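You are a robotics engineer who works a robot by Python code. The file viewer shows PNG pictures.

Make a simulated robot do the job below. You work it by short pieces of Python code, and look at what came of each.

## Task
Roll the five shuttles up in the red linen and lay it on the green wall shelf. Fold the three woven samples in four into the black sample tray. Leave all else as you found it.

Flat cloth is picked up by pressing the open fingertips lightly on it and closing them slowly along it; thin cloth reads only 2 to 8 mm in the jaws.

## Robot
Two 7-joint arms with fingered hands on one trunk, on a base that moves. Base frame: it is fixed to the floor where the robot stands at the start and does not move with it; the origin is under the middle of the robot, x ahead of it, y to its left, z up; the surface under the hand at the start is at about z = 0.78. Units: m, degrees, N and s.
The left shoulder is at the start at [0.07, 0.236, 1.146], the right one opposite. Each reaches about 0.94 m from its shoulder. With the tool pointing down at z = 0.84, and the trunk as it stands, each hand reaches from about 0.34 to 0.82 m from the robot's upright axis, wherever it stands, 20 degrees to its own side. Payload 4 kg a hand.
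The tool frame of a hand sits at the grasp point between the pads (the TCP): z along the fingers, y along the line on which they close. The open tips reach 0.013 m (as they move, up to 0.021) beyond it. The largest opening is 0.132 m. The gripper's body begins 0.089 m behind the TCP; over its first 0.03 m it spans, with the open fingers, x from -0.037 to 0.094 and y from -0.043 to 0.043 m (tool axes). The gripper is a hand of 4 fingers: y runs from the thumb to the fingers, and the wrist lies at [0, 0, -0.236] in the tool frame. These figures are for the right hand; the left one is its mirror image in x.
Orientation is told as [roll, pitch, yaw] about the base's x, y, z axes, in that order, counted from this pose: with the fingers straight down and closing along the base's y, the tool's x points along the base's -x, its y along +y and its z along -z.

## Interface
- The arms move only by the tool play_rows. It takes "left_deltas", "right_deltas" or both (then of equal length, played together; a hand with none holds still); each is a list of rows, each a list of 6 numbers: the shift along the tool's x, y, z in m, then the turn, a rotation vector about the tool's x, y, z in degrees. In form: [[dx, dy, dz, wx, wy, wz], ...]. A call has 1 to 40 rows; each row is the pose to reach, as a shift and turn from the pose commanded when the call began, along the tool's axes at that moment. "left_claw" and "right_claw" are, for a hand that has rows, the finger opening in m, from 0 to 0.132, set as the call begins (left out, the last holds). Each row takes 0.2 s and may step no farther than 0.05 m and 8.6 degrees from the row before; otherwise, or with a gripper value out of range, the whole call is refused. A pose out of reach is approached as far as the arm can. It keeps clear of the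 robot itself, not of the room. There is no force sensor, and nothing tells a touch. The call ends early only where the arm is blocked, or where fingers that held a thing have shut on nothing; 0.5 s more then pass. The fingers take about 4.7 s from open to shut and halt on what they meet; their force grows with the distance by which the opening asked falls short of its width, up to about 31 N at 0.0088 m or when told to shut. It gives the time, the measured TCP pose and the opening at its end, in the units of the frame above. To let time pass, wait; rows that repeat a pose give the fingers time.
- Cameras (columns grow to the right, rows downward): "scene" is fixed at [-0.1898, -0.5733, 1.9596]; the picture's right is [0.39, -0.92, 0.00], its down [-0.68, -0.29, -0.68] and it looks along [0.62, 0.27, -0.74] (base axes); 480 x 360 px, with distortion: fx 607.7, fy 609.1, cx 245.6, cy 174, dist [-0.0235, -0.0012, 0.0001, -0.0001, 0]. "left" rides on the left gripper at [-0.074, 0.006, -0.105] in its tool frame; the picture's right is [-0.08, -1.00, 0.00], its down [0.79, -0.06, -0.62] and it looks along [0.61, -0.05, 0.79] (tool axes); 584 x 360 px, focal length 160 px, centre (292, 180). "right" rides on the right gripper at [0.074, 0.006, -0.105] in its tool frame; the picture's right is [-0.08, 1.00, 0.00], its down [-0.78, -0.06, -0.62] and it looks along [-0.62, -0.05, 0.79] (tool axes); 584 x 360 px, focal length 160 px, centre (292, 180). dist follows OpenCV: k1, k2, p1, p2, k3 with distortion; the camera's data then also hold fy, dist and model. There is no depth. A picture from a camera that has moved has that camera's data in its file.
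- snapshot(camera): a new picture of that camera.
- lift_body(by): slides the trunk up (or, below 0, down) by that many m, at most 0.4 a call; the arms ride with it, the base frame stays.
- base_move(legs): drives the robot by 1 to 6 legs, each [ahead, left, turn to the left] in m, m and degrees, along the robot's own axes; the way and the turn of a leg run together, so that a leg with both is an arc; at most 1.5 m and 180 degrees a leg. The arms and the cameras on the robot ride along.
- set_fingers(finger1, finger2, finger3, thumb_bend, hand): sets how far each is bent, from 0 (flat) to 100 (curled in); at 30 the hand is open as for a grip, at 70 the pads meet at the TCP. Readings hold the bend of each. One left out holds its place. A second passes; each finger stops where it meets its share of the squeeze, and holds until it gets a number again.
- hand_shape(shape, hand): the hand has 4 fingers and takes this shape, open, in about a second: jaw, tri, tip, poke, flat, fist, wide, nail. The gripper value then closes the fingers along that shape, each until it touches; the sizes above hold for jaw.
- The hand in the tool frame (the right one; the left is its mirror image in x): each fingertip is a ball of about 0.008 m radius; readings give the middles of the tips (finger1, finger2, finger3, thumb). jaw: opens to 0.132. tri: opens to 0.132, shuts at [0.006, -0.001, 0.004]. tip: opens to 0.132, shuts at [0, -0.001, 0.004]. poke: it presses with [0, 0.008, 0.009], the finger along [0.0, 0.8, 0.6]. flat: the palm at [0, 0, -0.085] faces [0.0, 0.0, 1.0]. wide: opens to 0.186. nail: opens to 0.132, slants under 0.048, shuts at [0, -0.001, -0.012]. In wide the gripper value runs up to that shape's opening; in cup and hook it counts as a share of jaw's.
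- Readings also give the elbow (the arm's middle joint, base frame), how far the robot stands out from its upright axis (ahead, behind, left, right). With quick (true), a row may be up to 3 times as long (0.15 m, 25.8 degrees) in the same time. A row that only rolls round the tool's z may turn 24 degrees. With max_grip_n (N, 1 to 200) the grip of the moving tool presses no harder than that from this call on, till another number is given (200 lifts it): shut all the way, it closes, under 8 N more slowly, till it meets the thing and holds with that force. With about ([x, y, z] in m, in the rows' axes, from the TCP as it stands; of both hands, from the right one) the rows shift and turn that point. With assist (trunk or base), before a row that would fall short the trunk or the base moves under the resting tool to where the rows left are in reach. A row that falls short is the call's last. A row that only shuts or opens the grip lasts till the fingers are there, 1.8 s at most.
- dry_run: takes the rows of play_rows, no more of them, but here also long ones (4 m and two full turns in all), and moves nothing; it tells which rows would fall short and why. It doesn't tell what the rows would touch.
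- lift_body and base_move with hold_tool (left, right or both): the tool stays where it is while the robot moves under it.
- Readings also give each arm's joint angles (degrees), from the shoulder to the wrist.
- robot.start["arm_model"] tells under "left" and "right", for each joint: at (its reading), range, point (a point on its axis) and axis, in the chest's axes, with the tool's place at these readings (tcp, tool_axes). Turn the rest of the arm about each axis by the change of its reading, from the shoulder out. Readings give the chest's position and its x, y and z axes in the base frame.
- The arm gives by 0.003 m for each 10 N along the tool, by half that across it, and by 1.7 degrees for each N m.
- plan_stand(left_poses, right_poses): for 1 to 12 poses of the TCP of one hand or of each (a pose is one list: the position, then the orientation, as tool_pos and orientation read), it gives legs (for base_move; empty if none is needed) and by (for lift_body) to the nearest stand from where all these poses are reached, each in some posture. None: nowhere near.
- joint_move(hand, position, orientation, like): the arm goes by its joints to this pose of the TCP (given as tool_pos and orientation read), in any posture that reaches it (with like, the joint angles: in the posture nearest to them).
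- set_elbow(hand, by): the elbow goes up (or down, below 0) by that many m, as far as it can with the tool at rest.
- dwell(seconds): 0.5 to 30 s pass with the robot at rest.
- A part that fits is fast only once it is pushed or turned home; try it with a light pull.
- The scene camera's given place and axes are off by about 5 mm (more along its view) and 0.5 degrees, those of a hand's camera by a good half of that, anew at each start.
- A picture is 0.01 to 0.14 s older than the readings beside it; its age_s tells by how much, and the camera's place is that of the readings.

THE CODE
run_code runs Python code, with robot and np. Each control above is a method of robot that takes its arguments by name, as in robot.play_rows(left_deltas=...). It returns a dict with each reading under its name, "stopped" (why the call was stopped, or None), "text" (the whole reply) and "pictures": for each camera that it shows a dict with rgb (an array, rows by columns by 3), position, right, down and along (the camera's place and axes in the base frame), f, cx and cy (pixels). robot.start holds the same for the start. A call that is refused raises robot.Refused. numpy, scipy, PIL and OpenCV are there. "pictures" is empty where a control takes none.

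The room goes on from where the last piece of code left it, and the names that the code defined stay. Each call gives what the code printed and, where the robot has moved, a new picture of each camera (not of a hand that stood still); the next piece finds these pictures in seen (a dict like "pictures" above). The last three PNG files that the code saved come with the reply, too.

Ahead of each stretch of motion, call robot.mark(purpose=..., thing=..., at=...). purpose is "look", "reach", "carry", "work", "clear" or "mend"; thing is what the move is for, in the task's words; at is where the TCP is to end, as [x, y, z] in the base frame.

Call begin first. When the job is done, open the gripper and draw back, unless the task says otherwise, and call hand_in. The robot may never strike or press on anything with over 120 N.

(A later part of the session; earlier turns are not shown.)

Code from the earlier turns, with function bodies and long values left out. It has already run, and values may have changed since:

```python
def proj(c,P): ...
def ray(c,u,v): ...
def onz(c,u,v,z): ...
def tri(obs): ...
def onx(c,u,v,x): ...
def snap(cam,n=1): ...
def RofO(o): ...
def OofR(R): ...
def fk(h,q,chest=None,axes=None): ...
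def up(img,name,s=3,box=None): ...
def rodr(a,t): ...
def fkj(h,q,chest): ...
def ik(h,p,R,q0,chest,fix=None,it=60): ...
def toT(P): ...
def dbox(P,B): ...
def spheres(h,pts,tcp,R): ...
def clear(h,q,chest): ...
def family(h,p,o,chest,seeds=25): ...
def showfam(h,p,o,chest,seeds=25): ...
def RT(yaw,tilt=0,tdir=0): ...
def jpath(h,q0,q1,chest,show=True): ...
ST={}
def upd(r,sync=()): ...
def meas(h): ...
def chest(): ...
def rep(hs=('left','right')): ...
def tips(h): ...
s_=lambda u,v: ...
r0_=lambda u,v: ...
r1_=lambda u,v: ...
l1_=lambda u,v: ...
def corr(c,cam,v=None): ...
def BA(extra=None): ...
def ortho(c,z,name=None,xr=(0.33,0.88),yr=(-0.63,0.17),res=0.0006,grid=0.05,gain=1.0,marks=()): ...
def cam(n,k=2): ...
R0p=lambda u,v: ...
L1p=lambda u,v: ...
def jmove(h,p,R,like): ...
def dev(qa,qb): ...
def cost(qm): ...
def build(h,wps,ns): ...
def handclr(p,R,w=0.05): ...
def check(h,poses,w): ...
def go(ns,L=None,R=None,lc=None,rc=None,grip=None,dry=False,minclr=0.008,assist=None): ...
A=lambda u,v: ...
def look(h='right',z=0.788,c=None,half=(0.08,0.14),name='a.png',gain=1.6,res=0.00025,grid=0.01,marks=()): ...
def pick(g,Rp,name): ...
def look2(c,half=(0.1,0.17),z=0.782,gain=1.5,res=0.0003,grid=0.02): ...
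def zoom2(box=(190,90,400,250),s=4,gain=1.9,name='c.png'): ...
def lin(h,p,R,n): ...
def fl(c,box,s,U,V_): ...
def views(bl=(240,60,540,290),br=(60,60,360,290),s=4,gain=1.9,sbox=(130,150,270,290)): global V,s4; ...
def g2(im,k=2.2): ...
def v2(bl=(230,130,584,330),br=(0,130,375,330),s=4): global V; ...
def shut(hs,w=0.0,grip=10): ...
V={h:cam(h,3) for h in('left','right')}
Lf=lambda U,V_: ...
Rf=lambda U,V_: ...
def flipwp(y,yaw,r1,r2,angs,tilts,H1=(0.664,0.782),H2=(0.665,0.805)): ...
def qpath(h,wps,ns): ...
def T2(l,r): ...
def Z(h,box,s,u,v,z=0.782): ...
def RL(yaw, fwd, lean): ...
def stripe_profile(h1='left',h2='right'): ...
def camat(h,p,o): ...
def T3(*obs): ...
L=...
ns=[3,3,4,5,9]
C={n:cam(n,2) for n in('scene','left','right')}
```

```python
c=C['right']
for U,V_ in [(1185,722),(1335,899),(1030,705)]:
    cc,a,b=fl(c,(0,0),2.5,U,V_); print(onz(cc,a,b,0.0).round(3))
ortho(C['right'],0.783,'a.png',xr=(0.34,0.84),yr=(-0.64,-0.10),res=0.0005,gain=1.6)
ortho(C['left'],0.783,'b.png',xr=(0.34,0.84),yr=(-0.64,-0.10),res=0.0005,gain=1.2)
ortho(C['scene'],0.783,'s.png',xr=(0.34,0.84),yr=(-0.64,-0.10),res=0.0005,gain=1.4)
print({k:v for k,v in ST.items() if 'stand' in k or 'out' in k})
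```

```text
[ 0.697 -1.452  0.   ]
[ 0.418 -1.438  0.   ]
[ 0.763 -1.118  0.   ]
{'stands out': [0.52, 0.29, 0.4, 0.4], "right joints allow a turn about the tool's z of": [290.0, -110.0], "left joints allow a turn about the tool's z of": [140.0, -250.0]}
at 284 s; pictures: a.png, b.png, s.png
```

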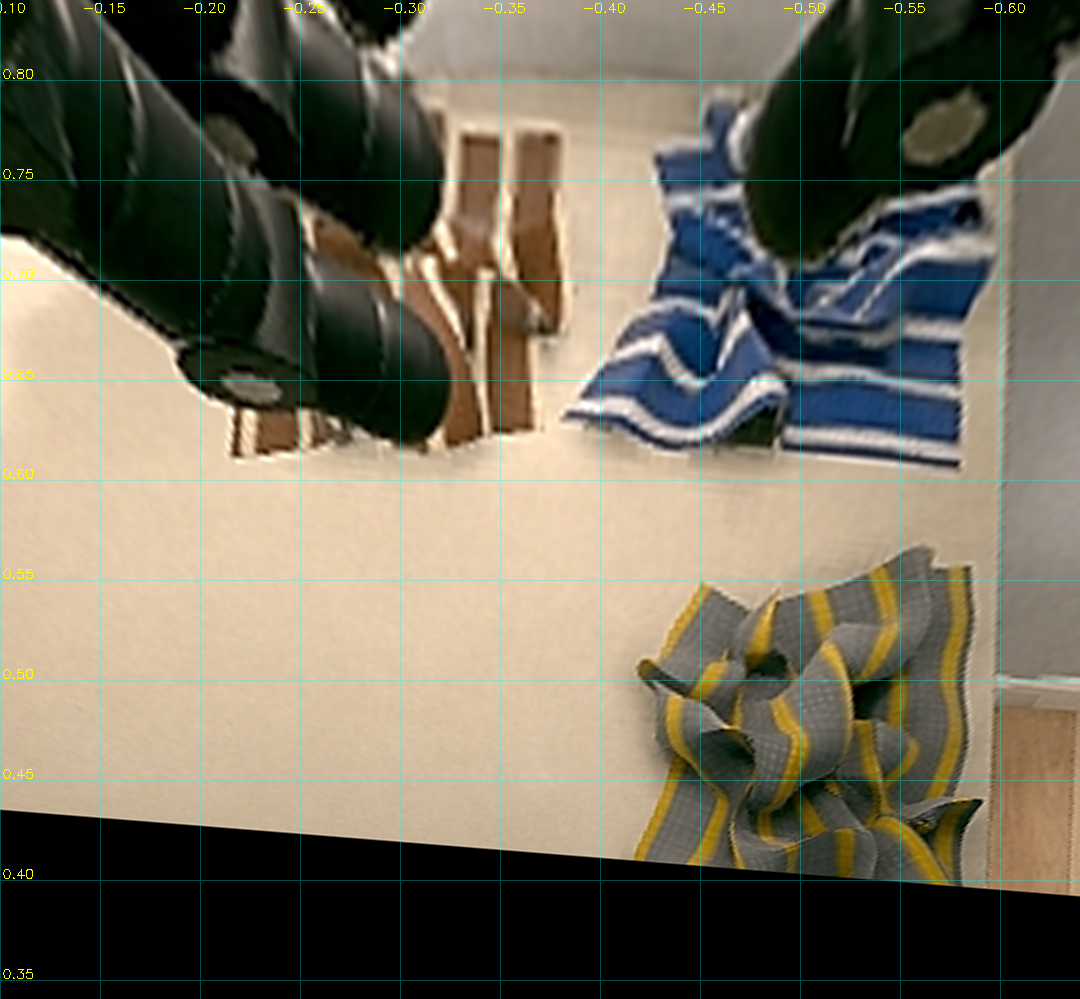

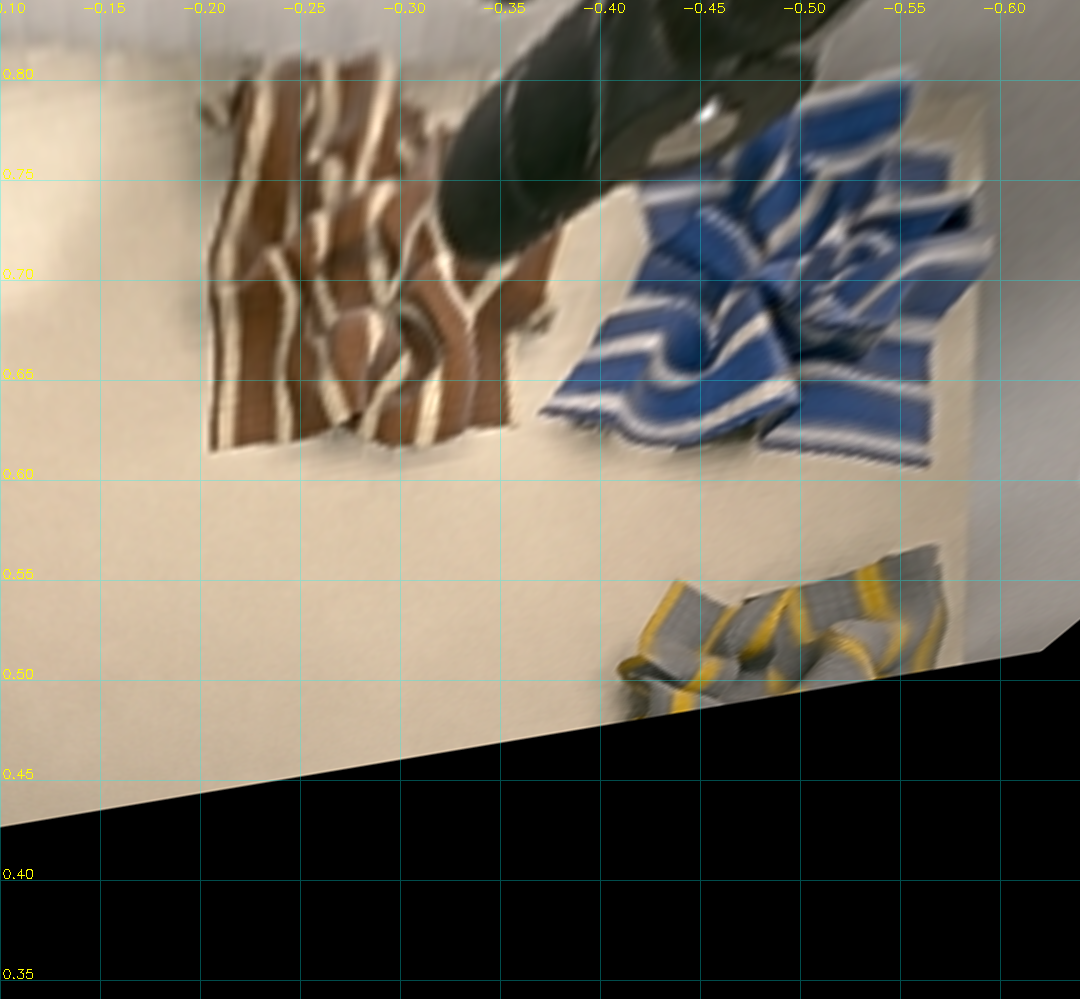

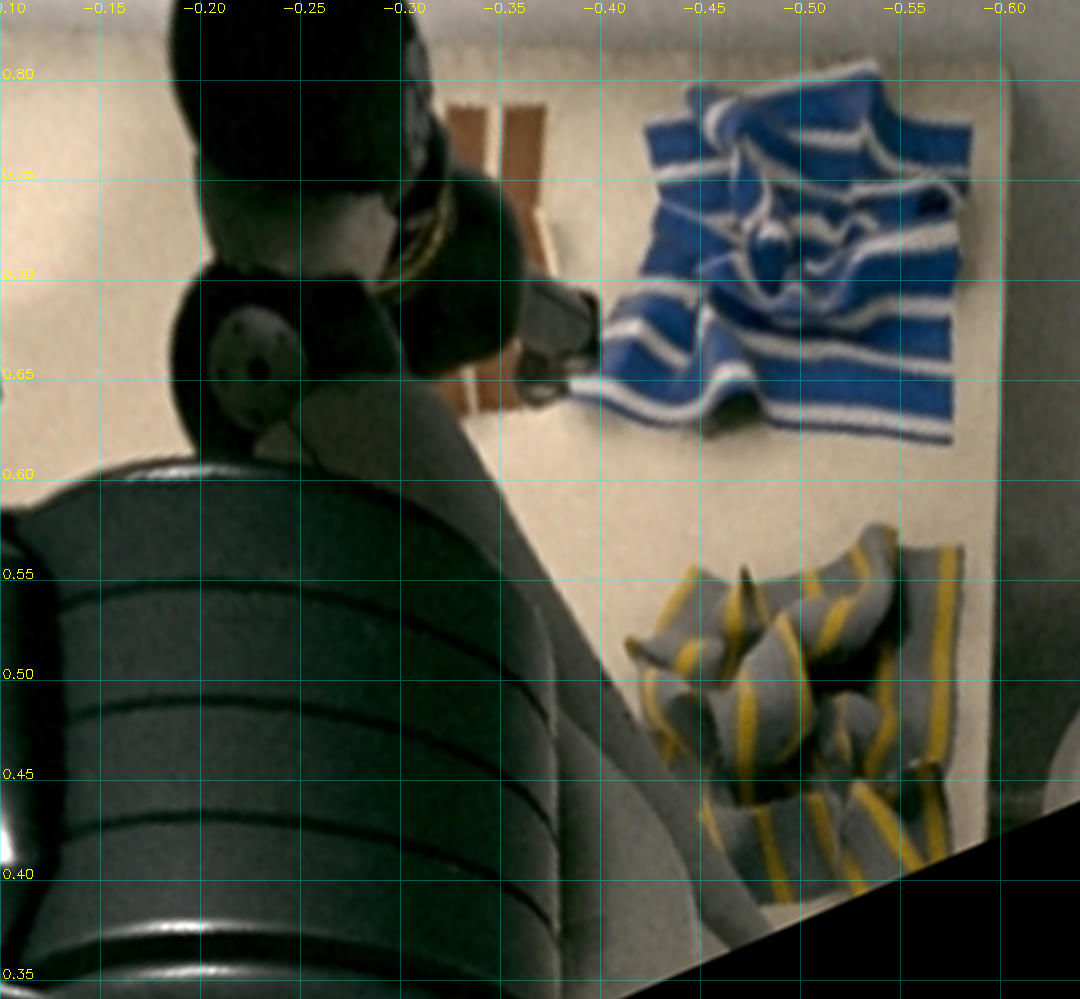

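```python
def feas(h,ch,poses,q0=None,verbose=False):
    q=np.array(ST[h+'_joint angles'] if q0 is None else q0,float); out=[]
    for p,R in poses:
        q2,ok=ik(h,np.array(p,float),R,q,np.array(ch,float),it=150)
        c=clear(h,q2,np.array(ch,float))
        out.append(('ok' if ok else 'NO')+' %.3f q4 %d q6 %d'%(c[0],q2[3],q2[5]))
        if ok: q=q2
    return out
for bx in(-0.007,0.03,0.06):
  for cz in(1.36,1.40,1.43,1.46):
    ch=(bx+0.003,-0.29,cz)
    P=[((0.53,-0.35,0.85),RT(0,5)),((0.63,-0.335,0.792),RT(0)),((0.52,-0.37,0.85),RT(0,5)),((0.45,-0.37,1.03),RT(0,20)),((0.545,-0.37,0.885),RT(0,10)),((0.45,-0.37,0.80),RT(0,0))]
    print(bx,cz,feas('right',ch,P))
```

```text
-0.007 1.36 ['ok 0.034 q4 84 q6 -99', 'ok 0.040 q4 35 q6 -77', 'ok 0.042 q4 87 q6 -101', 'NO 0.117 q4 129 q6 -114', 'ok 0.029 q4 90 q6 -101', 'ok 0.110 q4 89 q6 -100']
-0.007 1.4 ['ok 0.034 q4 78 q6 -91', 'ok 0.021 q4 16 q6 -64', 'ok 0.042 q4 78 q6 -92', 'ok 0.113 q4 125 q6 -114', 'ok 0.029 q4 83 q6 -93', 'ok 0.110 q4 81 q6 -91']
-0.007 1.43 ['ok 0.034 q4 73 q6 -85', 'NO 0.010 q4 4 q6 -58', 'ok 0.042 q4 77 q6 -87', 'ok 0.113 q4 122 q6 -108', 'ok 0.029 q4 79 q6 -86', 'ok 0.110 q4 76 q6 -84']
-0.007 1.46 ['ok 0.034 q4 68 q6 -79', 'NO 0.007 q4 3 q6 -54', 'ok 0.042 q4 72 q6 -80', 'ok 0.113 q4 118 q6 -104', 'ok 0.029 q4 74 q6 -79', 'ok 0.110 q4 70 q6 -76']
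0.03 1.36 ['ok 0.034 q4 92 q6 -101', 'ok 0.050 q4 51 q6 -84', 'ok 0.042 q4 95 q6 -103', 'NO 0.118 q4 135 q6 -114', 'ok 0.029 q4 98 q6 -103', 'ok 0.110 q4 96 q6 -100']
0.03 1.4 ['ok 0.034 q4 86 q6 -94', 'ok 0.038 q4 41 q6 -75', 'ok 0.042 q4 89 q6 -95', 'ok 0.113 q4 131 q6 -114', 'ok 0.029 q4 92 q6 -96', 'ok 0.110 q4 89 q6 -92']
0.03 1.43 ['ok 0.034 q4 81 q6 -88', 'ok 0.026 q4 30 q6 -67', 'ok 0.042 q4 84 q6 -89', 'ok 0.113 q4 128 q6 -109', 'ok 0.029 q4 85 q6 -89', 'ok 0.110 q4 81 q6 -84']
0.03 1.46 ['ok 0.034 q4 76 q6 -82', 'NO 0.005 q4 10 q6 -57', 'ok 0.042 q4 79 q6 -83', 'ok 0.113 q4 124 q6 -104', 'ok 0.029 q4 82 q6 -82', 'ok 0.110 q4 77 q6 -78']
0.06 1.36 ['ok 0.034 q4 98 q6 -103', 'ok 0.052 q4 60 q6 -88', 'ok 0.042 q4 100 q6 -104', 'NO 0.117 q4 140 q6 -114', 'ok 0.029 q4 104 q6 -104', 'ok 0.110 q4 101 q6 -101']
0.06 1.4 ['ok 0.034 q4 92 q6 -95', 'ok 0.044 q4 52 q6 -80', 'ok 0.042 q4 94 q6 -96', 'ok 0.113 q4 135 q6 -114', 'ok 0.029 q4 98 q6 -97', 'ok 0.110 q4 94 q6 -93']
0.06 1.43 ['ok 0.034 q4 87 q6 -90', 'ok 0.035 q4 44 q6 -73', 'ok 0.042 q4 90 q6 -90', 'ok 0.113 q4 132 q6 -109', 'ok 0.029 q4 92 q6 -91', 'ok 0.110 q4 87 q6 -85']
0.06 1.46 ['ok 0.034 q4 82 q6 -83', 'ok 0.023 q4 34 q6 -65', 'ok 0.042 q4 84 q6 -83', 'ok 0.113 q4 129 q6 -104', 'ok 0.029 q4 87 q6 -83', 'ok 0.110 q4 81 q6 -77']
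at 284 s; pictures: none, as the robot has not moved
```

```python
d=np.array([0.062,-0.088,0])
for h in('left','right'):
    p,R=meas(h); print(h,np.round(handclr(p+d,R,ST[h+'_gripper_width']),3),np.round(clear(h,ST[h+'_joint angles'],chest()+d),3))
    assert handclr(p+d,R,ST[h+'_gripper_width'])[0]>0.012
robot.mark(purpose='reach',thing='brown woven sample',at=[0.629,-0.24,0.792])
r=upd(robot.base_move(legs=[[0.062,-0.088,0]]),sync=('left','right')); rep()
v2(bl=(200,130,584,360),br=(0,130,400,360),s=3.5)
```

```text
left [0.029 0.246] [0.042 0.282]
right [0.027 0.233] [0.02  0.256]
left p [ 0.5319 -0.2302  1.0608] o [2.0, 22.0, -174.4] err [0. 0. 0.] [0. 0. 0.] w 0.0948 q [  20   19  -55  120   35 -106  -62] clr [0.041 0.28 ]
right p [ 0.5422 -0.4714  1.015 ] o [0.0, -16.9, -0.2] err [0. 0. 0.] [0. 0. 0.] w 0.0383 q [   5   17  -30  118   44 -102 -100] clr [0.018 0.254]
t 286.1 base [0.053, -0.2864, -0.2] chest [0.0592, -0.2905, 1.4606]
at 286 s; pictures: scene, right, left, a.png, b.png
```

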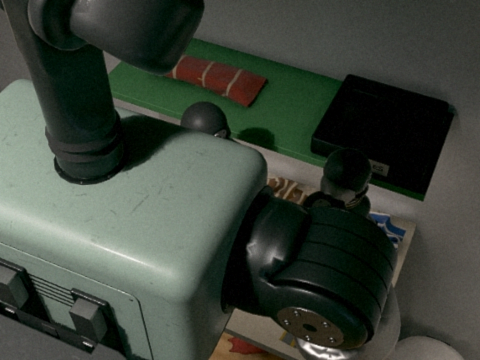

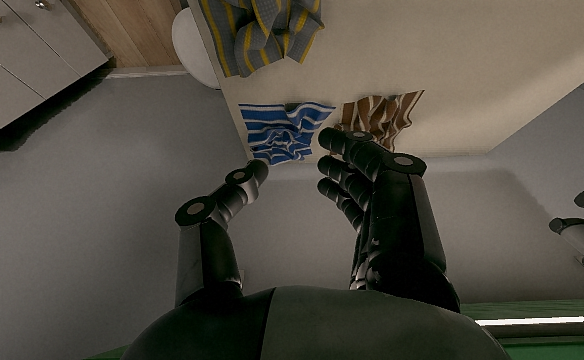

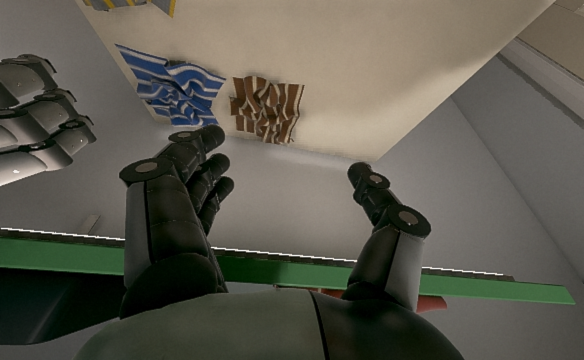

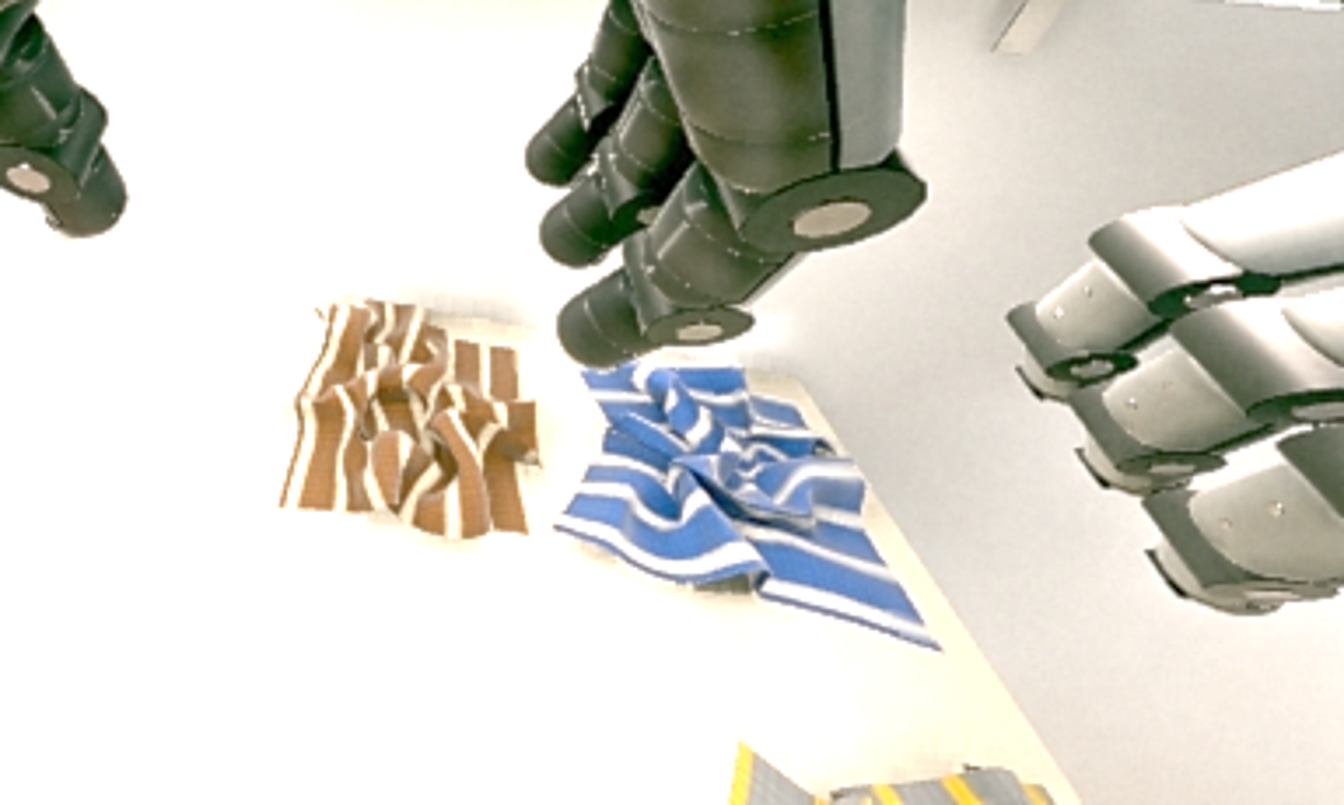

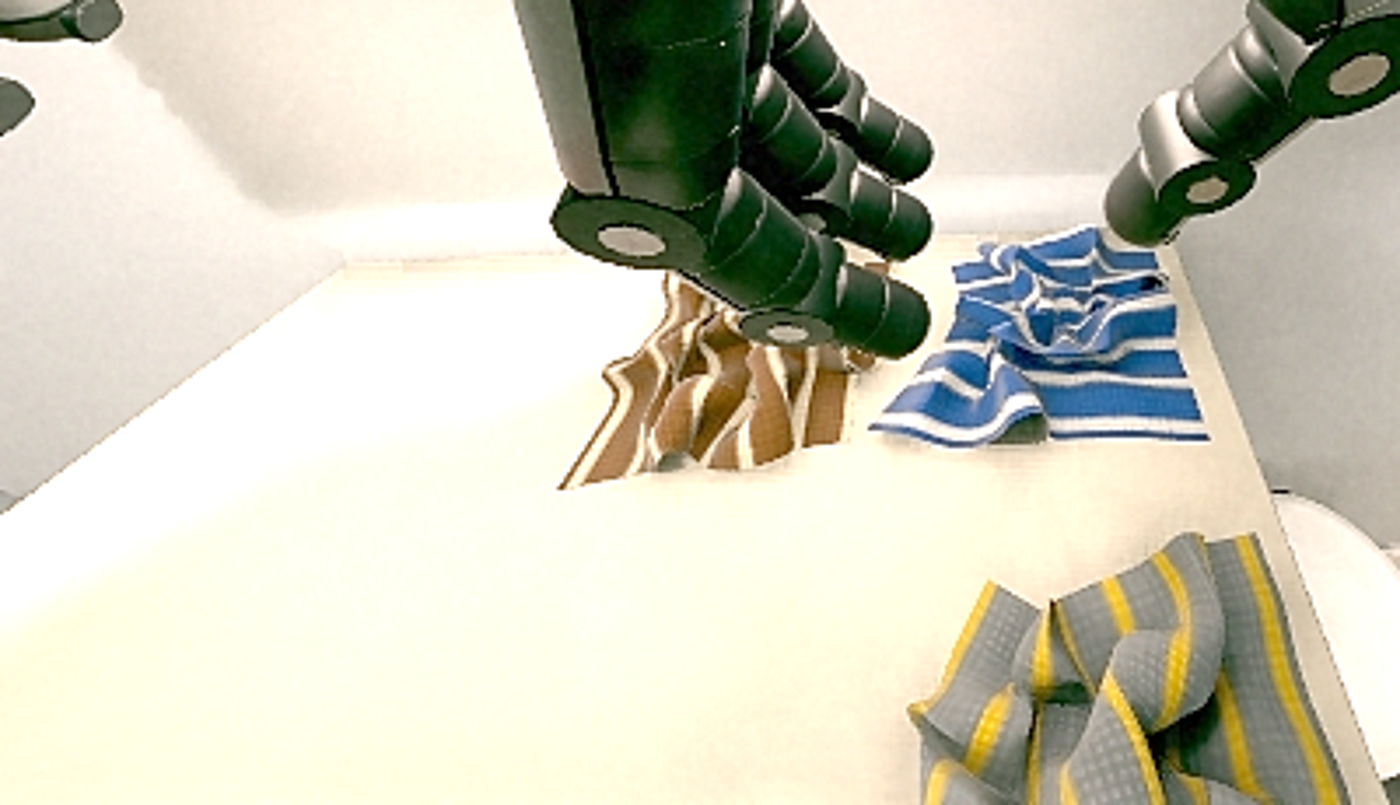

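```python
robot.mark(purpose='reach',thing='brown woven sample',at=[0.60,-0.24,0.824])
Lw=[((0.515,-0.235,0.93),RT(182,12)),((0.535,-0.238,0.845),RT(180,6)),((0.595,-0.24,0.824),RT(180,3))]
Rw=[((0.515,-0.41,0.915),RT(0,11)),((0.535,-0.38,0.845),RT(0,6)),((0.595,-0.375,0.824),RT(0,3))]
ns=[4,3,3]
if go(ns,L=Lw,R=Rw,lc=0.042,rc=0.042,dry=True):
    go(ns,L=Lw,R=Rw,lc=0.042,rc=0.042)
    v2(bl=(150,130,450,360),br=(130,130,430,360),s=4)
```

```text
left n 10 step 0.043 3.5 min clr arm/shelf,arm/wall,hand/shelf,hand/wall [0.019 0.186 0.038 0.188] ikfail [] q_end [ 17. -11. -21.  62.  23. -78. -90.]
  right n 10 step 0.040 1.9 min clr arm/shelf,arm/wall,hand/shelf,hand/wall [0.018 0.181 0.036 0.185] ikfail [] q_end [  16.  -11.  -16.   64.   33.  -78. -104.]
  left n 10 step 0.043 3.5 min clr arm/shelf,arm/wall,hand/shelf,hand/wall [0.019 0.186 0.038 0.188] ikfail [] q_end [ 17. -11. -21.  62.  23. -78. -90.]
  right n 10 step 0.040 1.9 min clr arm/shelf,arm/wall,hand/shelf,hand/wall [0.018 0.181 0.036 0.185] ikfail [] q_end [  16.  -11.  -16.   64.   33.  -78. -104.]
left p [ 0.5955 -0.2384  0.8234] o [0.0, 2.8, 180.0] err [ 0.5  1.6 -0.6] [-0.   0.2 -0. ] w 0.0419 q [ 18  -7 -22  63   3 -79 -70] clr [0.017 0.185]
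right p [ 0.5946 -0.3732  0.8242] o [-0.1, -3.2, 0.1] err [-0.4  1.8  0.2] [-0.1 -0.2  0.1] w 0.0396 q [ 15  -5 -19  67   5 -80 -75] clr [0.016 0.182]
t 290.5 base [0.0528, -0.2862, -0.2] chest [0.059, -0.2885, 1.4608]
at 291 s; pictures: scene, right, left, a.png, b.png
```

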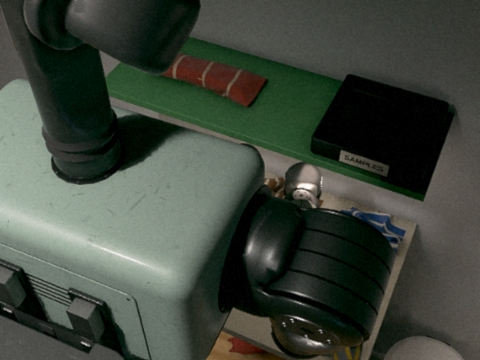

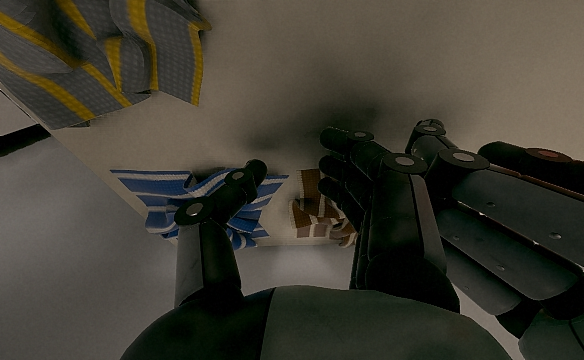

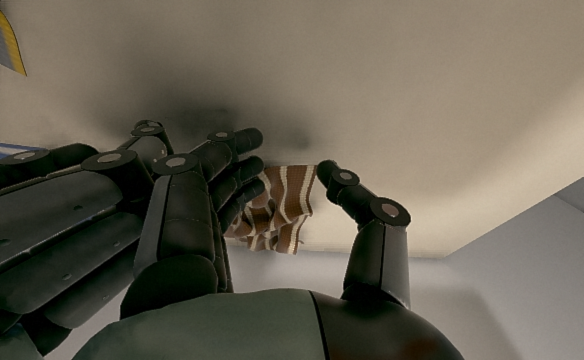

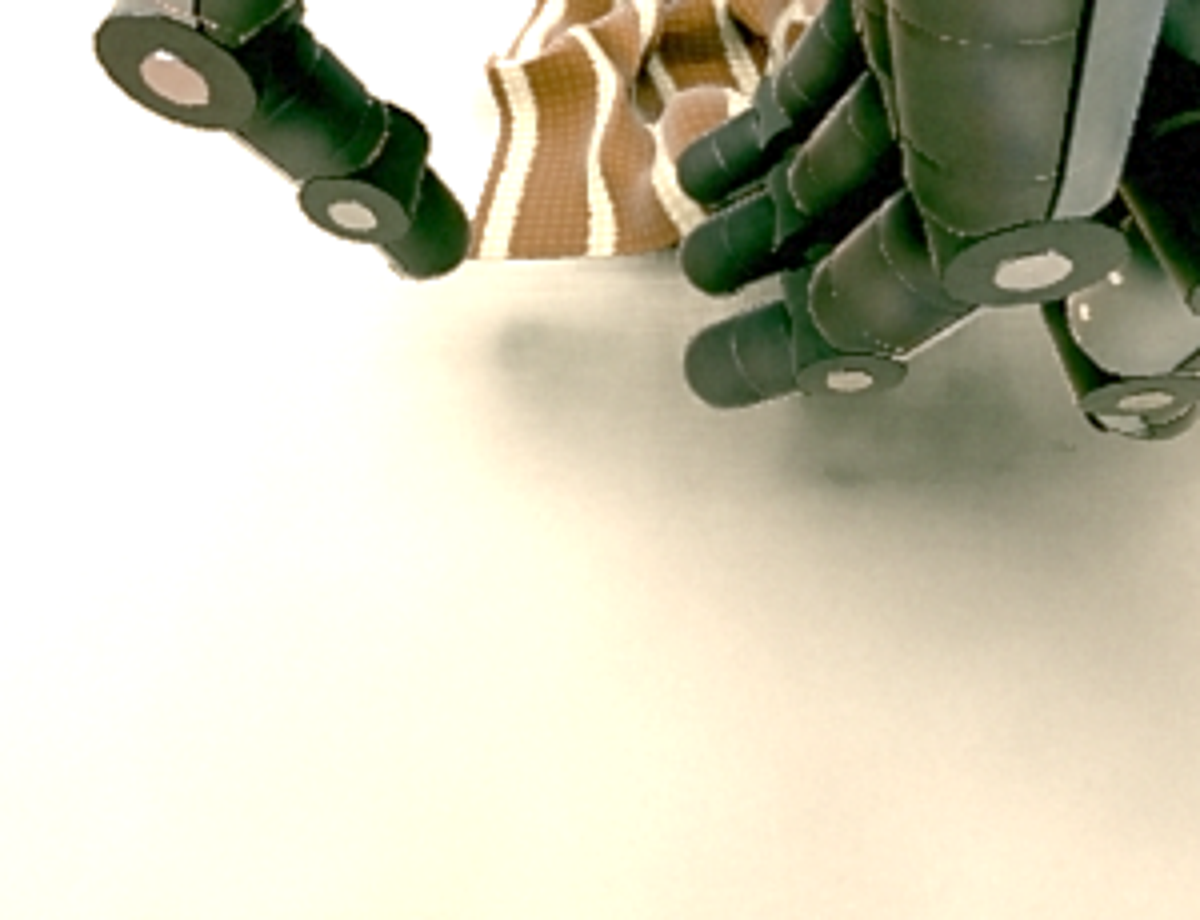

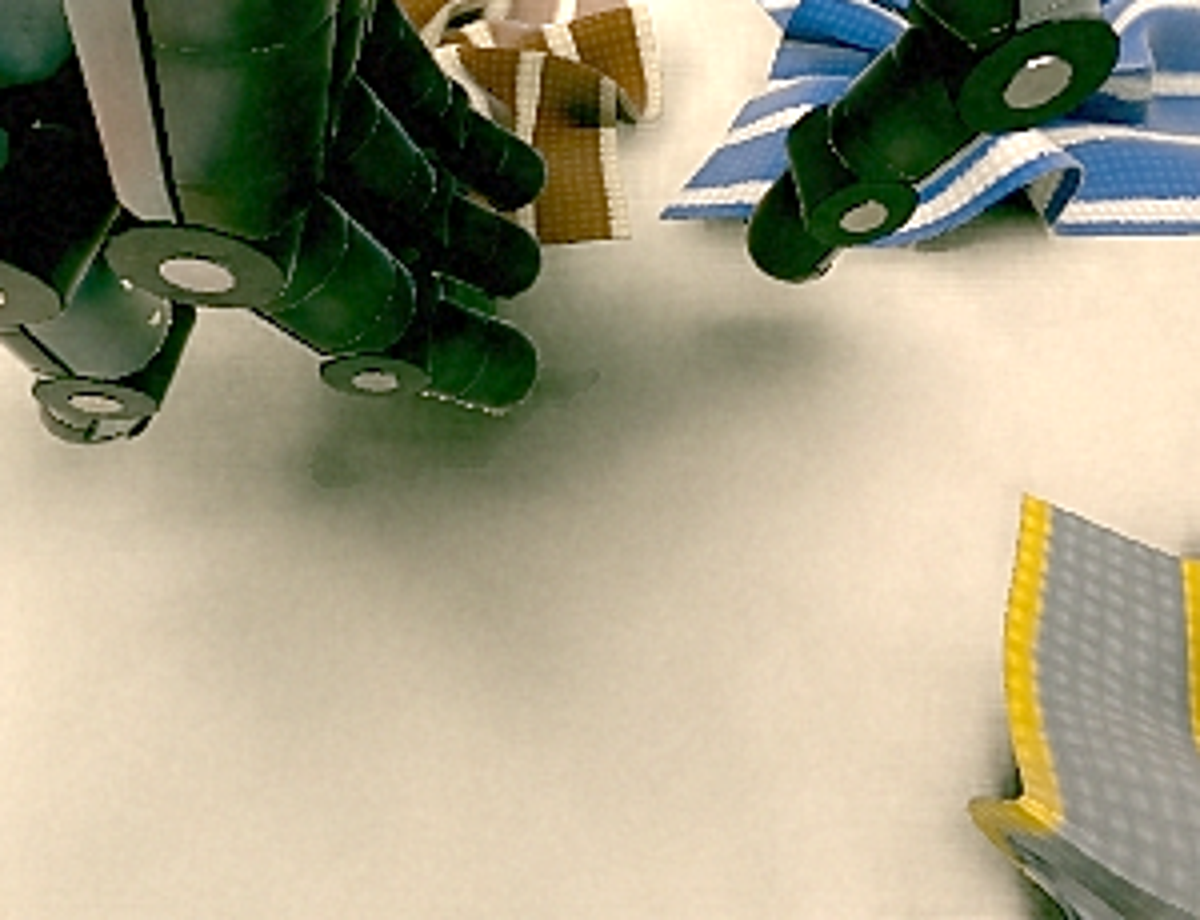

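```python
bl=(150,130,450,360); br=(130,130,430,360)
print('NL',Z('left',bl,4,466,259),'stripe1',Z('left',bl,4,495,259),'stripe2',Z('left',bl,4,600,256),Z('left',bl,4,675,249))
print('NR',Z('right',br,4,630,238),Z('right',br,4,540,242),'blueNL',Z('right',br,4,661,218),'grayFL',Z('right',br,4,1026,492))
print(tips('left').round(3)); print(tips('right').round(3))
ortho(V['left'],0.782,'a.png',xr=(0.56,0.84),yr=(-0.42,-0.14),res=0.0003,grid=0.02,gain=1.8)
ortho(V['right'],0.782,'b.png',xr=(0.56,0.84),yr=(-0.54,-0.26),res=0.0003,grid=0.02,gain=2.2)
print(go([2,2],L=[((0.625,-0.24,0.812),RT(180,1)),((0.629,-0.24,0.7918),RT(180,0))],dry=True))
```

```text
NL [ 0.6171 -0.2079  0.782 ] stripe1 [ 0.6177 -0.2157  0.782 ] stripe2 [ 0.6209 -0.2438  0.782 ] [ 0.6248 -0.2642  0.782 ]
NR [ 0.6271 -0.3716  0.782 ] [ 0.6277 -0.3461  0.782 ] blueNL [ 0.6337 -0.381   0.782 ] grayFL [ 0.552  -0.4515  0.782 ]
[[ 0.572 -0.267  0.817]
 [ 0.595 -0.268  0.818]
 [ 0.618 -0.267  0.819]
 [ 0.596 -0.208  0.821]]
[[ 0.571 -0.344  0.816]
 [ 0.595 -0.344  0.818]
 [ 0.618 -0.345  0.819]
 [ 0.594 -0.403  0.821]]
  left n 4 step 0.018 1.2 min clr arm/shelf,arm/wall,hand/shelf,hand/wall [0.022 0.147 0.214 0.156] ikfail [] q_end [ 30. -11. -17.  37.   1. -70. -71.]
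True
at 291 s; pictures: scene, a.png, b.png
```

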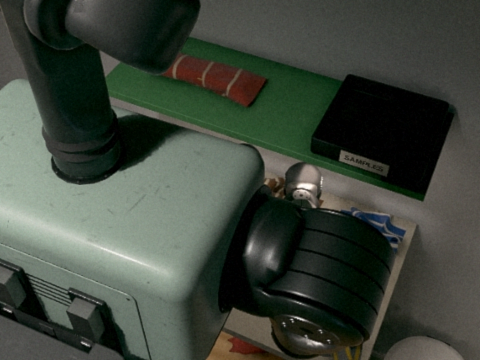

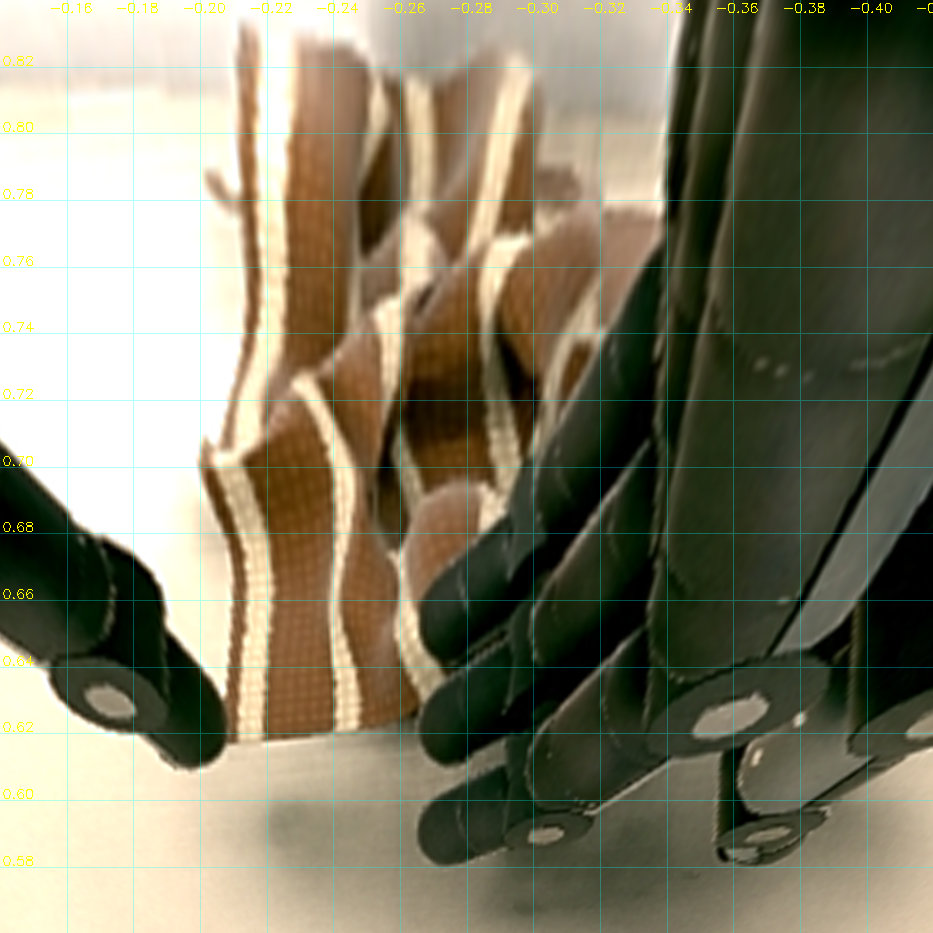

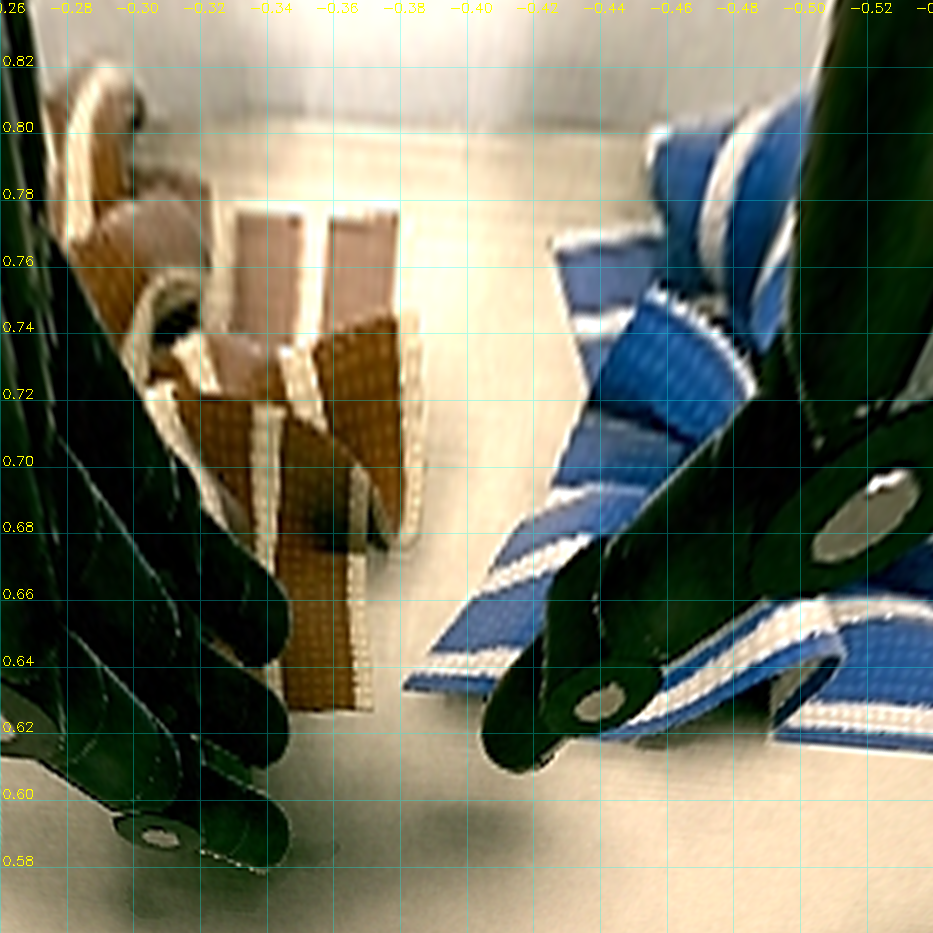

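```python
robot.mark(purpose='reach',thing='brown woven sample, near-left corner',at=[0.633,-0.244,0.792])
go([2,2],L=[((0.628,-0.243,0.812),RT(185,1)),((0.633,-0.2445,0.7918),RT(186,0))])
print(tips('left').round(4))
V={'left':cam('left',2)}; up(g2(V['left']['rgb'],2.0)[::-1,::-1],'a.png',5,(190,90,410,260))
```

```text
left n 4 step 0.019 2.9 min clr arm/shelf,arm/wall,hand/shelf,hand/wall [0.021 0.143 0.214 0.147] ikfail [] q_end [ 32. -12. -16.  34.   4. -69. -67.]
left p [ 0.6349 -0.2445  0.7938] o [0.4, 0.3, -174.1] err [1.9 0.  2. ] [-0.4 -0.3 -0.1] w 0.0421 q [ 32 -12 -16  36   3 -68 -67] clr [0.024 0.143]
t 291.7 base [0.0527, -0.2862, -0.2] chest [0.0575, -0.2888, 1.461]
[[ 0.6144 -0.2757  0.7891]
 [ 0.6373 -0.2737  0.7887]
 [ 0.6603 -0.2704  0.7893]
 [ 0.632  -0.2141  0.7909]]
at 292 s; pictures: scene, left, a.png
```

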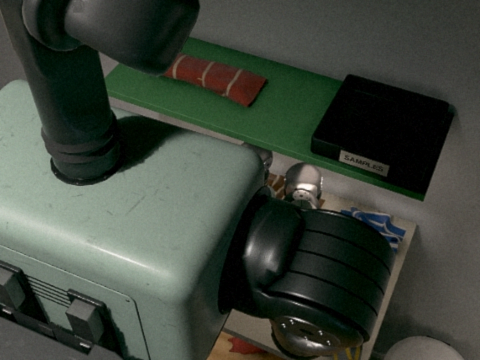

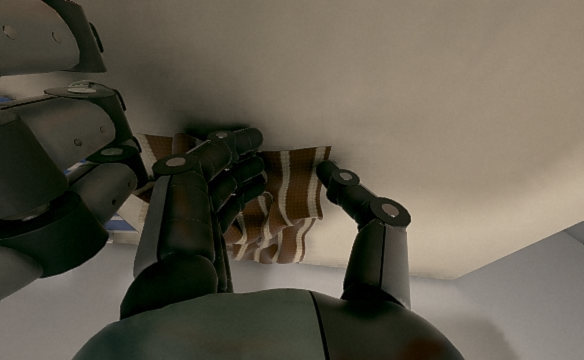

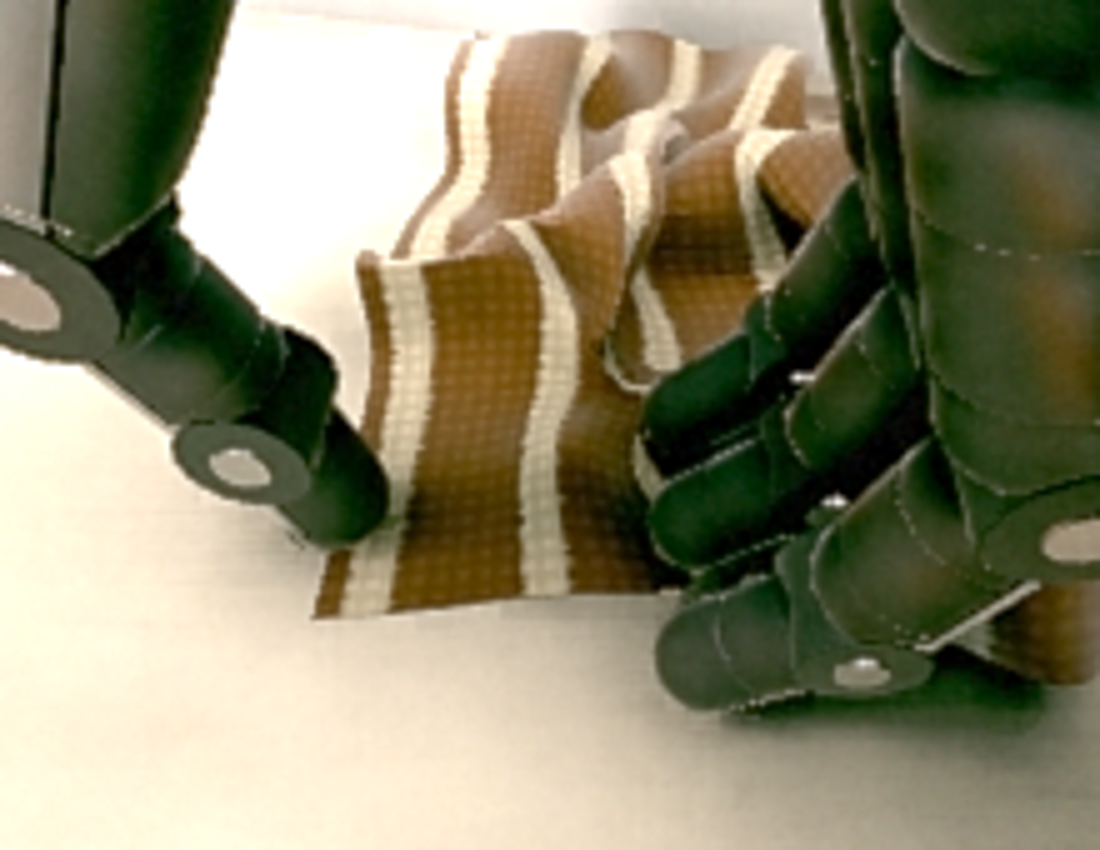

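```python
shut(['left'],0.0,10)
V={'left':cam('left',2)}; up(g2(V['left']['rgb'],2.0)[::-1,::-1],'a.png',5,(190,90,410,260))
```

```text
left p [ 0.636  -0.2447  0.7948] o [0.3, 0.4, -174.1] err [ 3.  -0.2  3. ] [-0.3 -0.4 -0.1] w 0.0 q [ 32 -12 -16  36   3 -69 -67] clr [0.023 0.142]
t 294.6 base [0.0528, -0.2862, -0.2] chest [0.058, -0.2889, 1.4608]
[[-0.0238, -0.0057, 0.0033], [-0.0004, 0.0087, 0.0056], [0.023, 0.0003, 0.0044], [0.0004, -0.0084, 0.0037]]
at 295 s; pictures: scene, left, a.png
```

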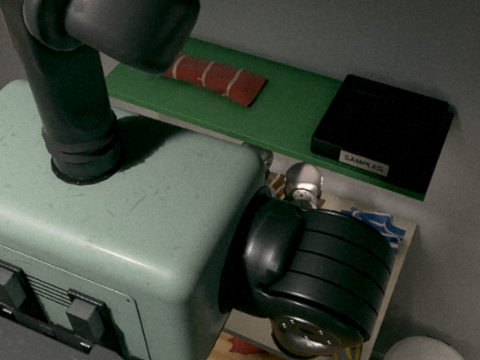

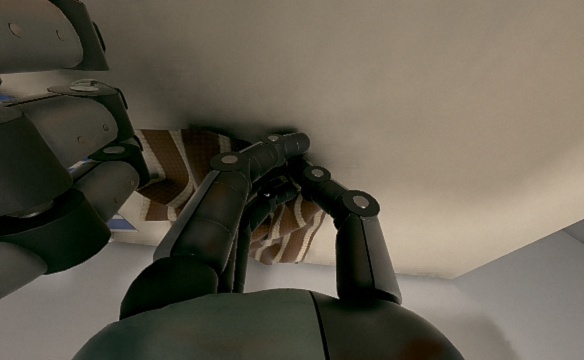

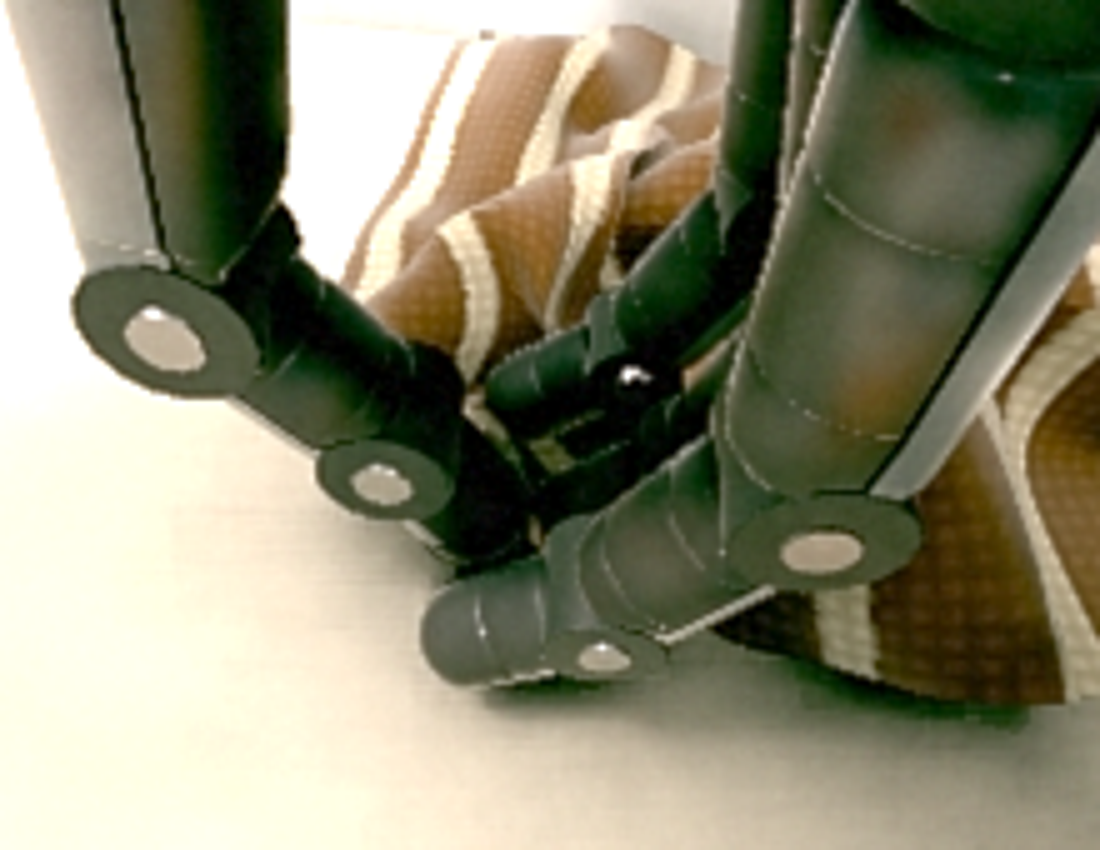

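```python
robot.mark(purpose='work',thing='brown woven sample, near edge',at=[0.625,-0.205,0.812])
go([2,2],L=[((0.632,-0.235,0.806),RT(185,0)),((0.625,-0.205,0.812),RT(182,0))],R=[((0.605,-0.370,0.823),RT(0,2)),((0.622,-0.342,0.818),RT(0,1))])
v2(bl=(130,90,430,290),br=(150,90,450,290),s=4)
print(ST['left_fingertips'])
```

```text
left n 4 step 0.018 1.7 min clr arm/shelf,arm/wall,hand/shelf,hand/wall [0.021 0.144 0.223 0.148] ikfail [] q_end [ 25.  -7. -16.  51.  -0. -77. -71.]
  right n 4 step 0.018 0.6 min clr arm/shelf,arm/wall,hand/shelf,hand/wall [0.019 0.152 0.21  0.159] ikfail [] q_end [ 24. -10. -18.  52.   5. -77. -74.]
left p [ 0.6249 -0.2044  0.8117] o [0.1, 0.0, -177.9] err [-0.1  0.6 -0.3] [-0.1 -0.   0.1] w 0.0 q [ 24  -7 -16  52  -1 -77 -70] clr [0.022 0.153]
right p [ 0.6215 -0.3408  0.8186] o [-0.4, -1.1, 0.0] err [-0.5  1.2  0.6] [-0.4 -0.1 -0. ] w 0.0396 q [ 24  -9 -19  53   5 -77 -74] clr [0.016 0.154]
t 296.6 base [0.0528, -0.2862, -0.2] chest [0.0593, -0.2883, 1.4608]
[[-0.0225, -0.0063, 0.0025], [-0.0003, 0.0104, 0.0072], [0.0235, -0.0012, 0.0038], [-0.0004, -0.0057, 0.003]]
at 297 s; pictures: scene, right, left, a.png, b.png
```

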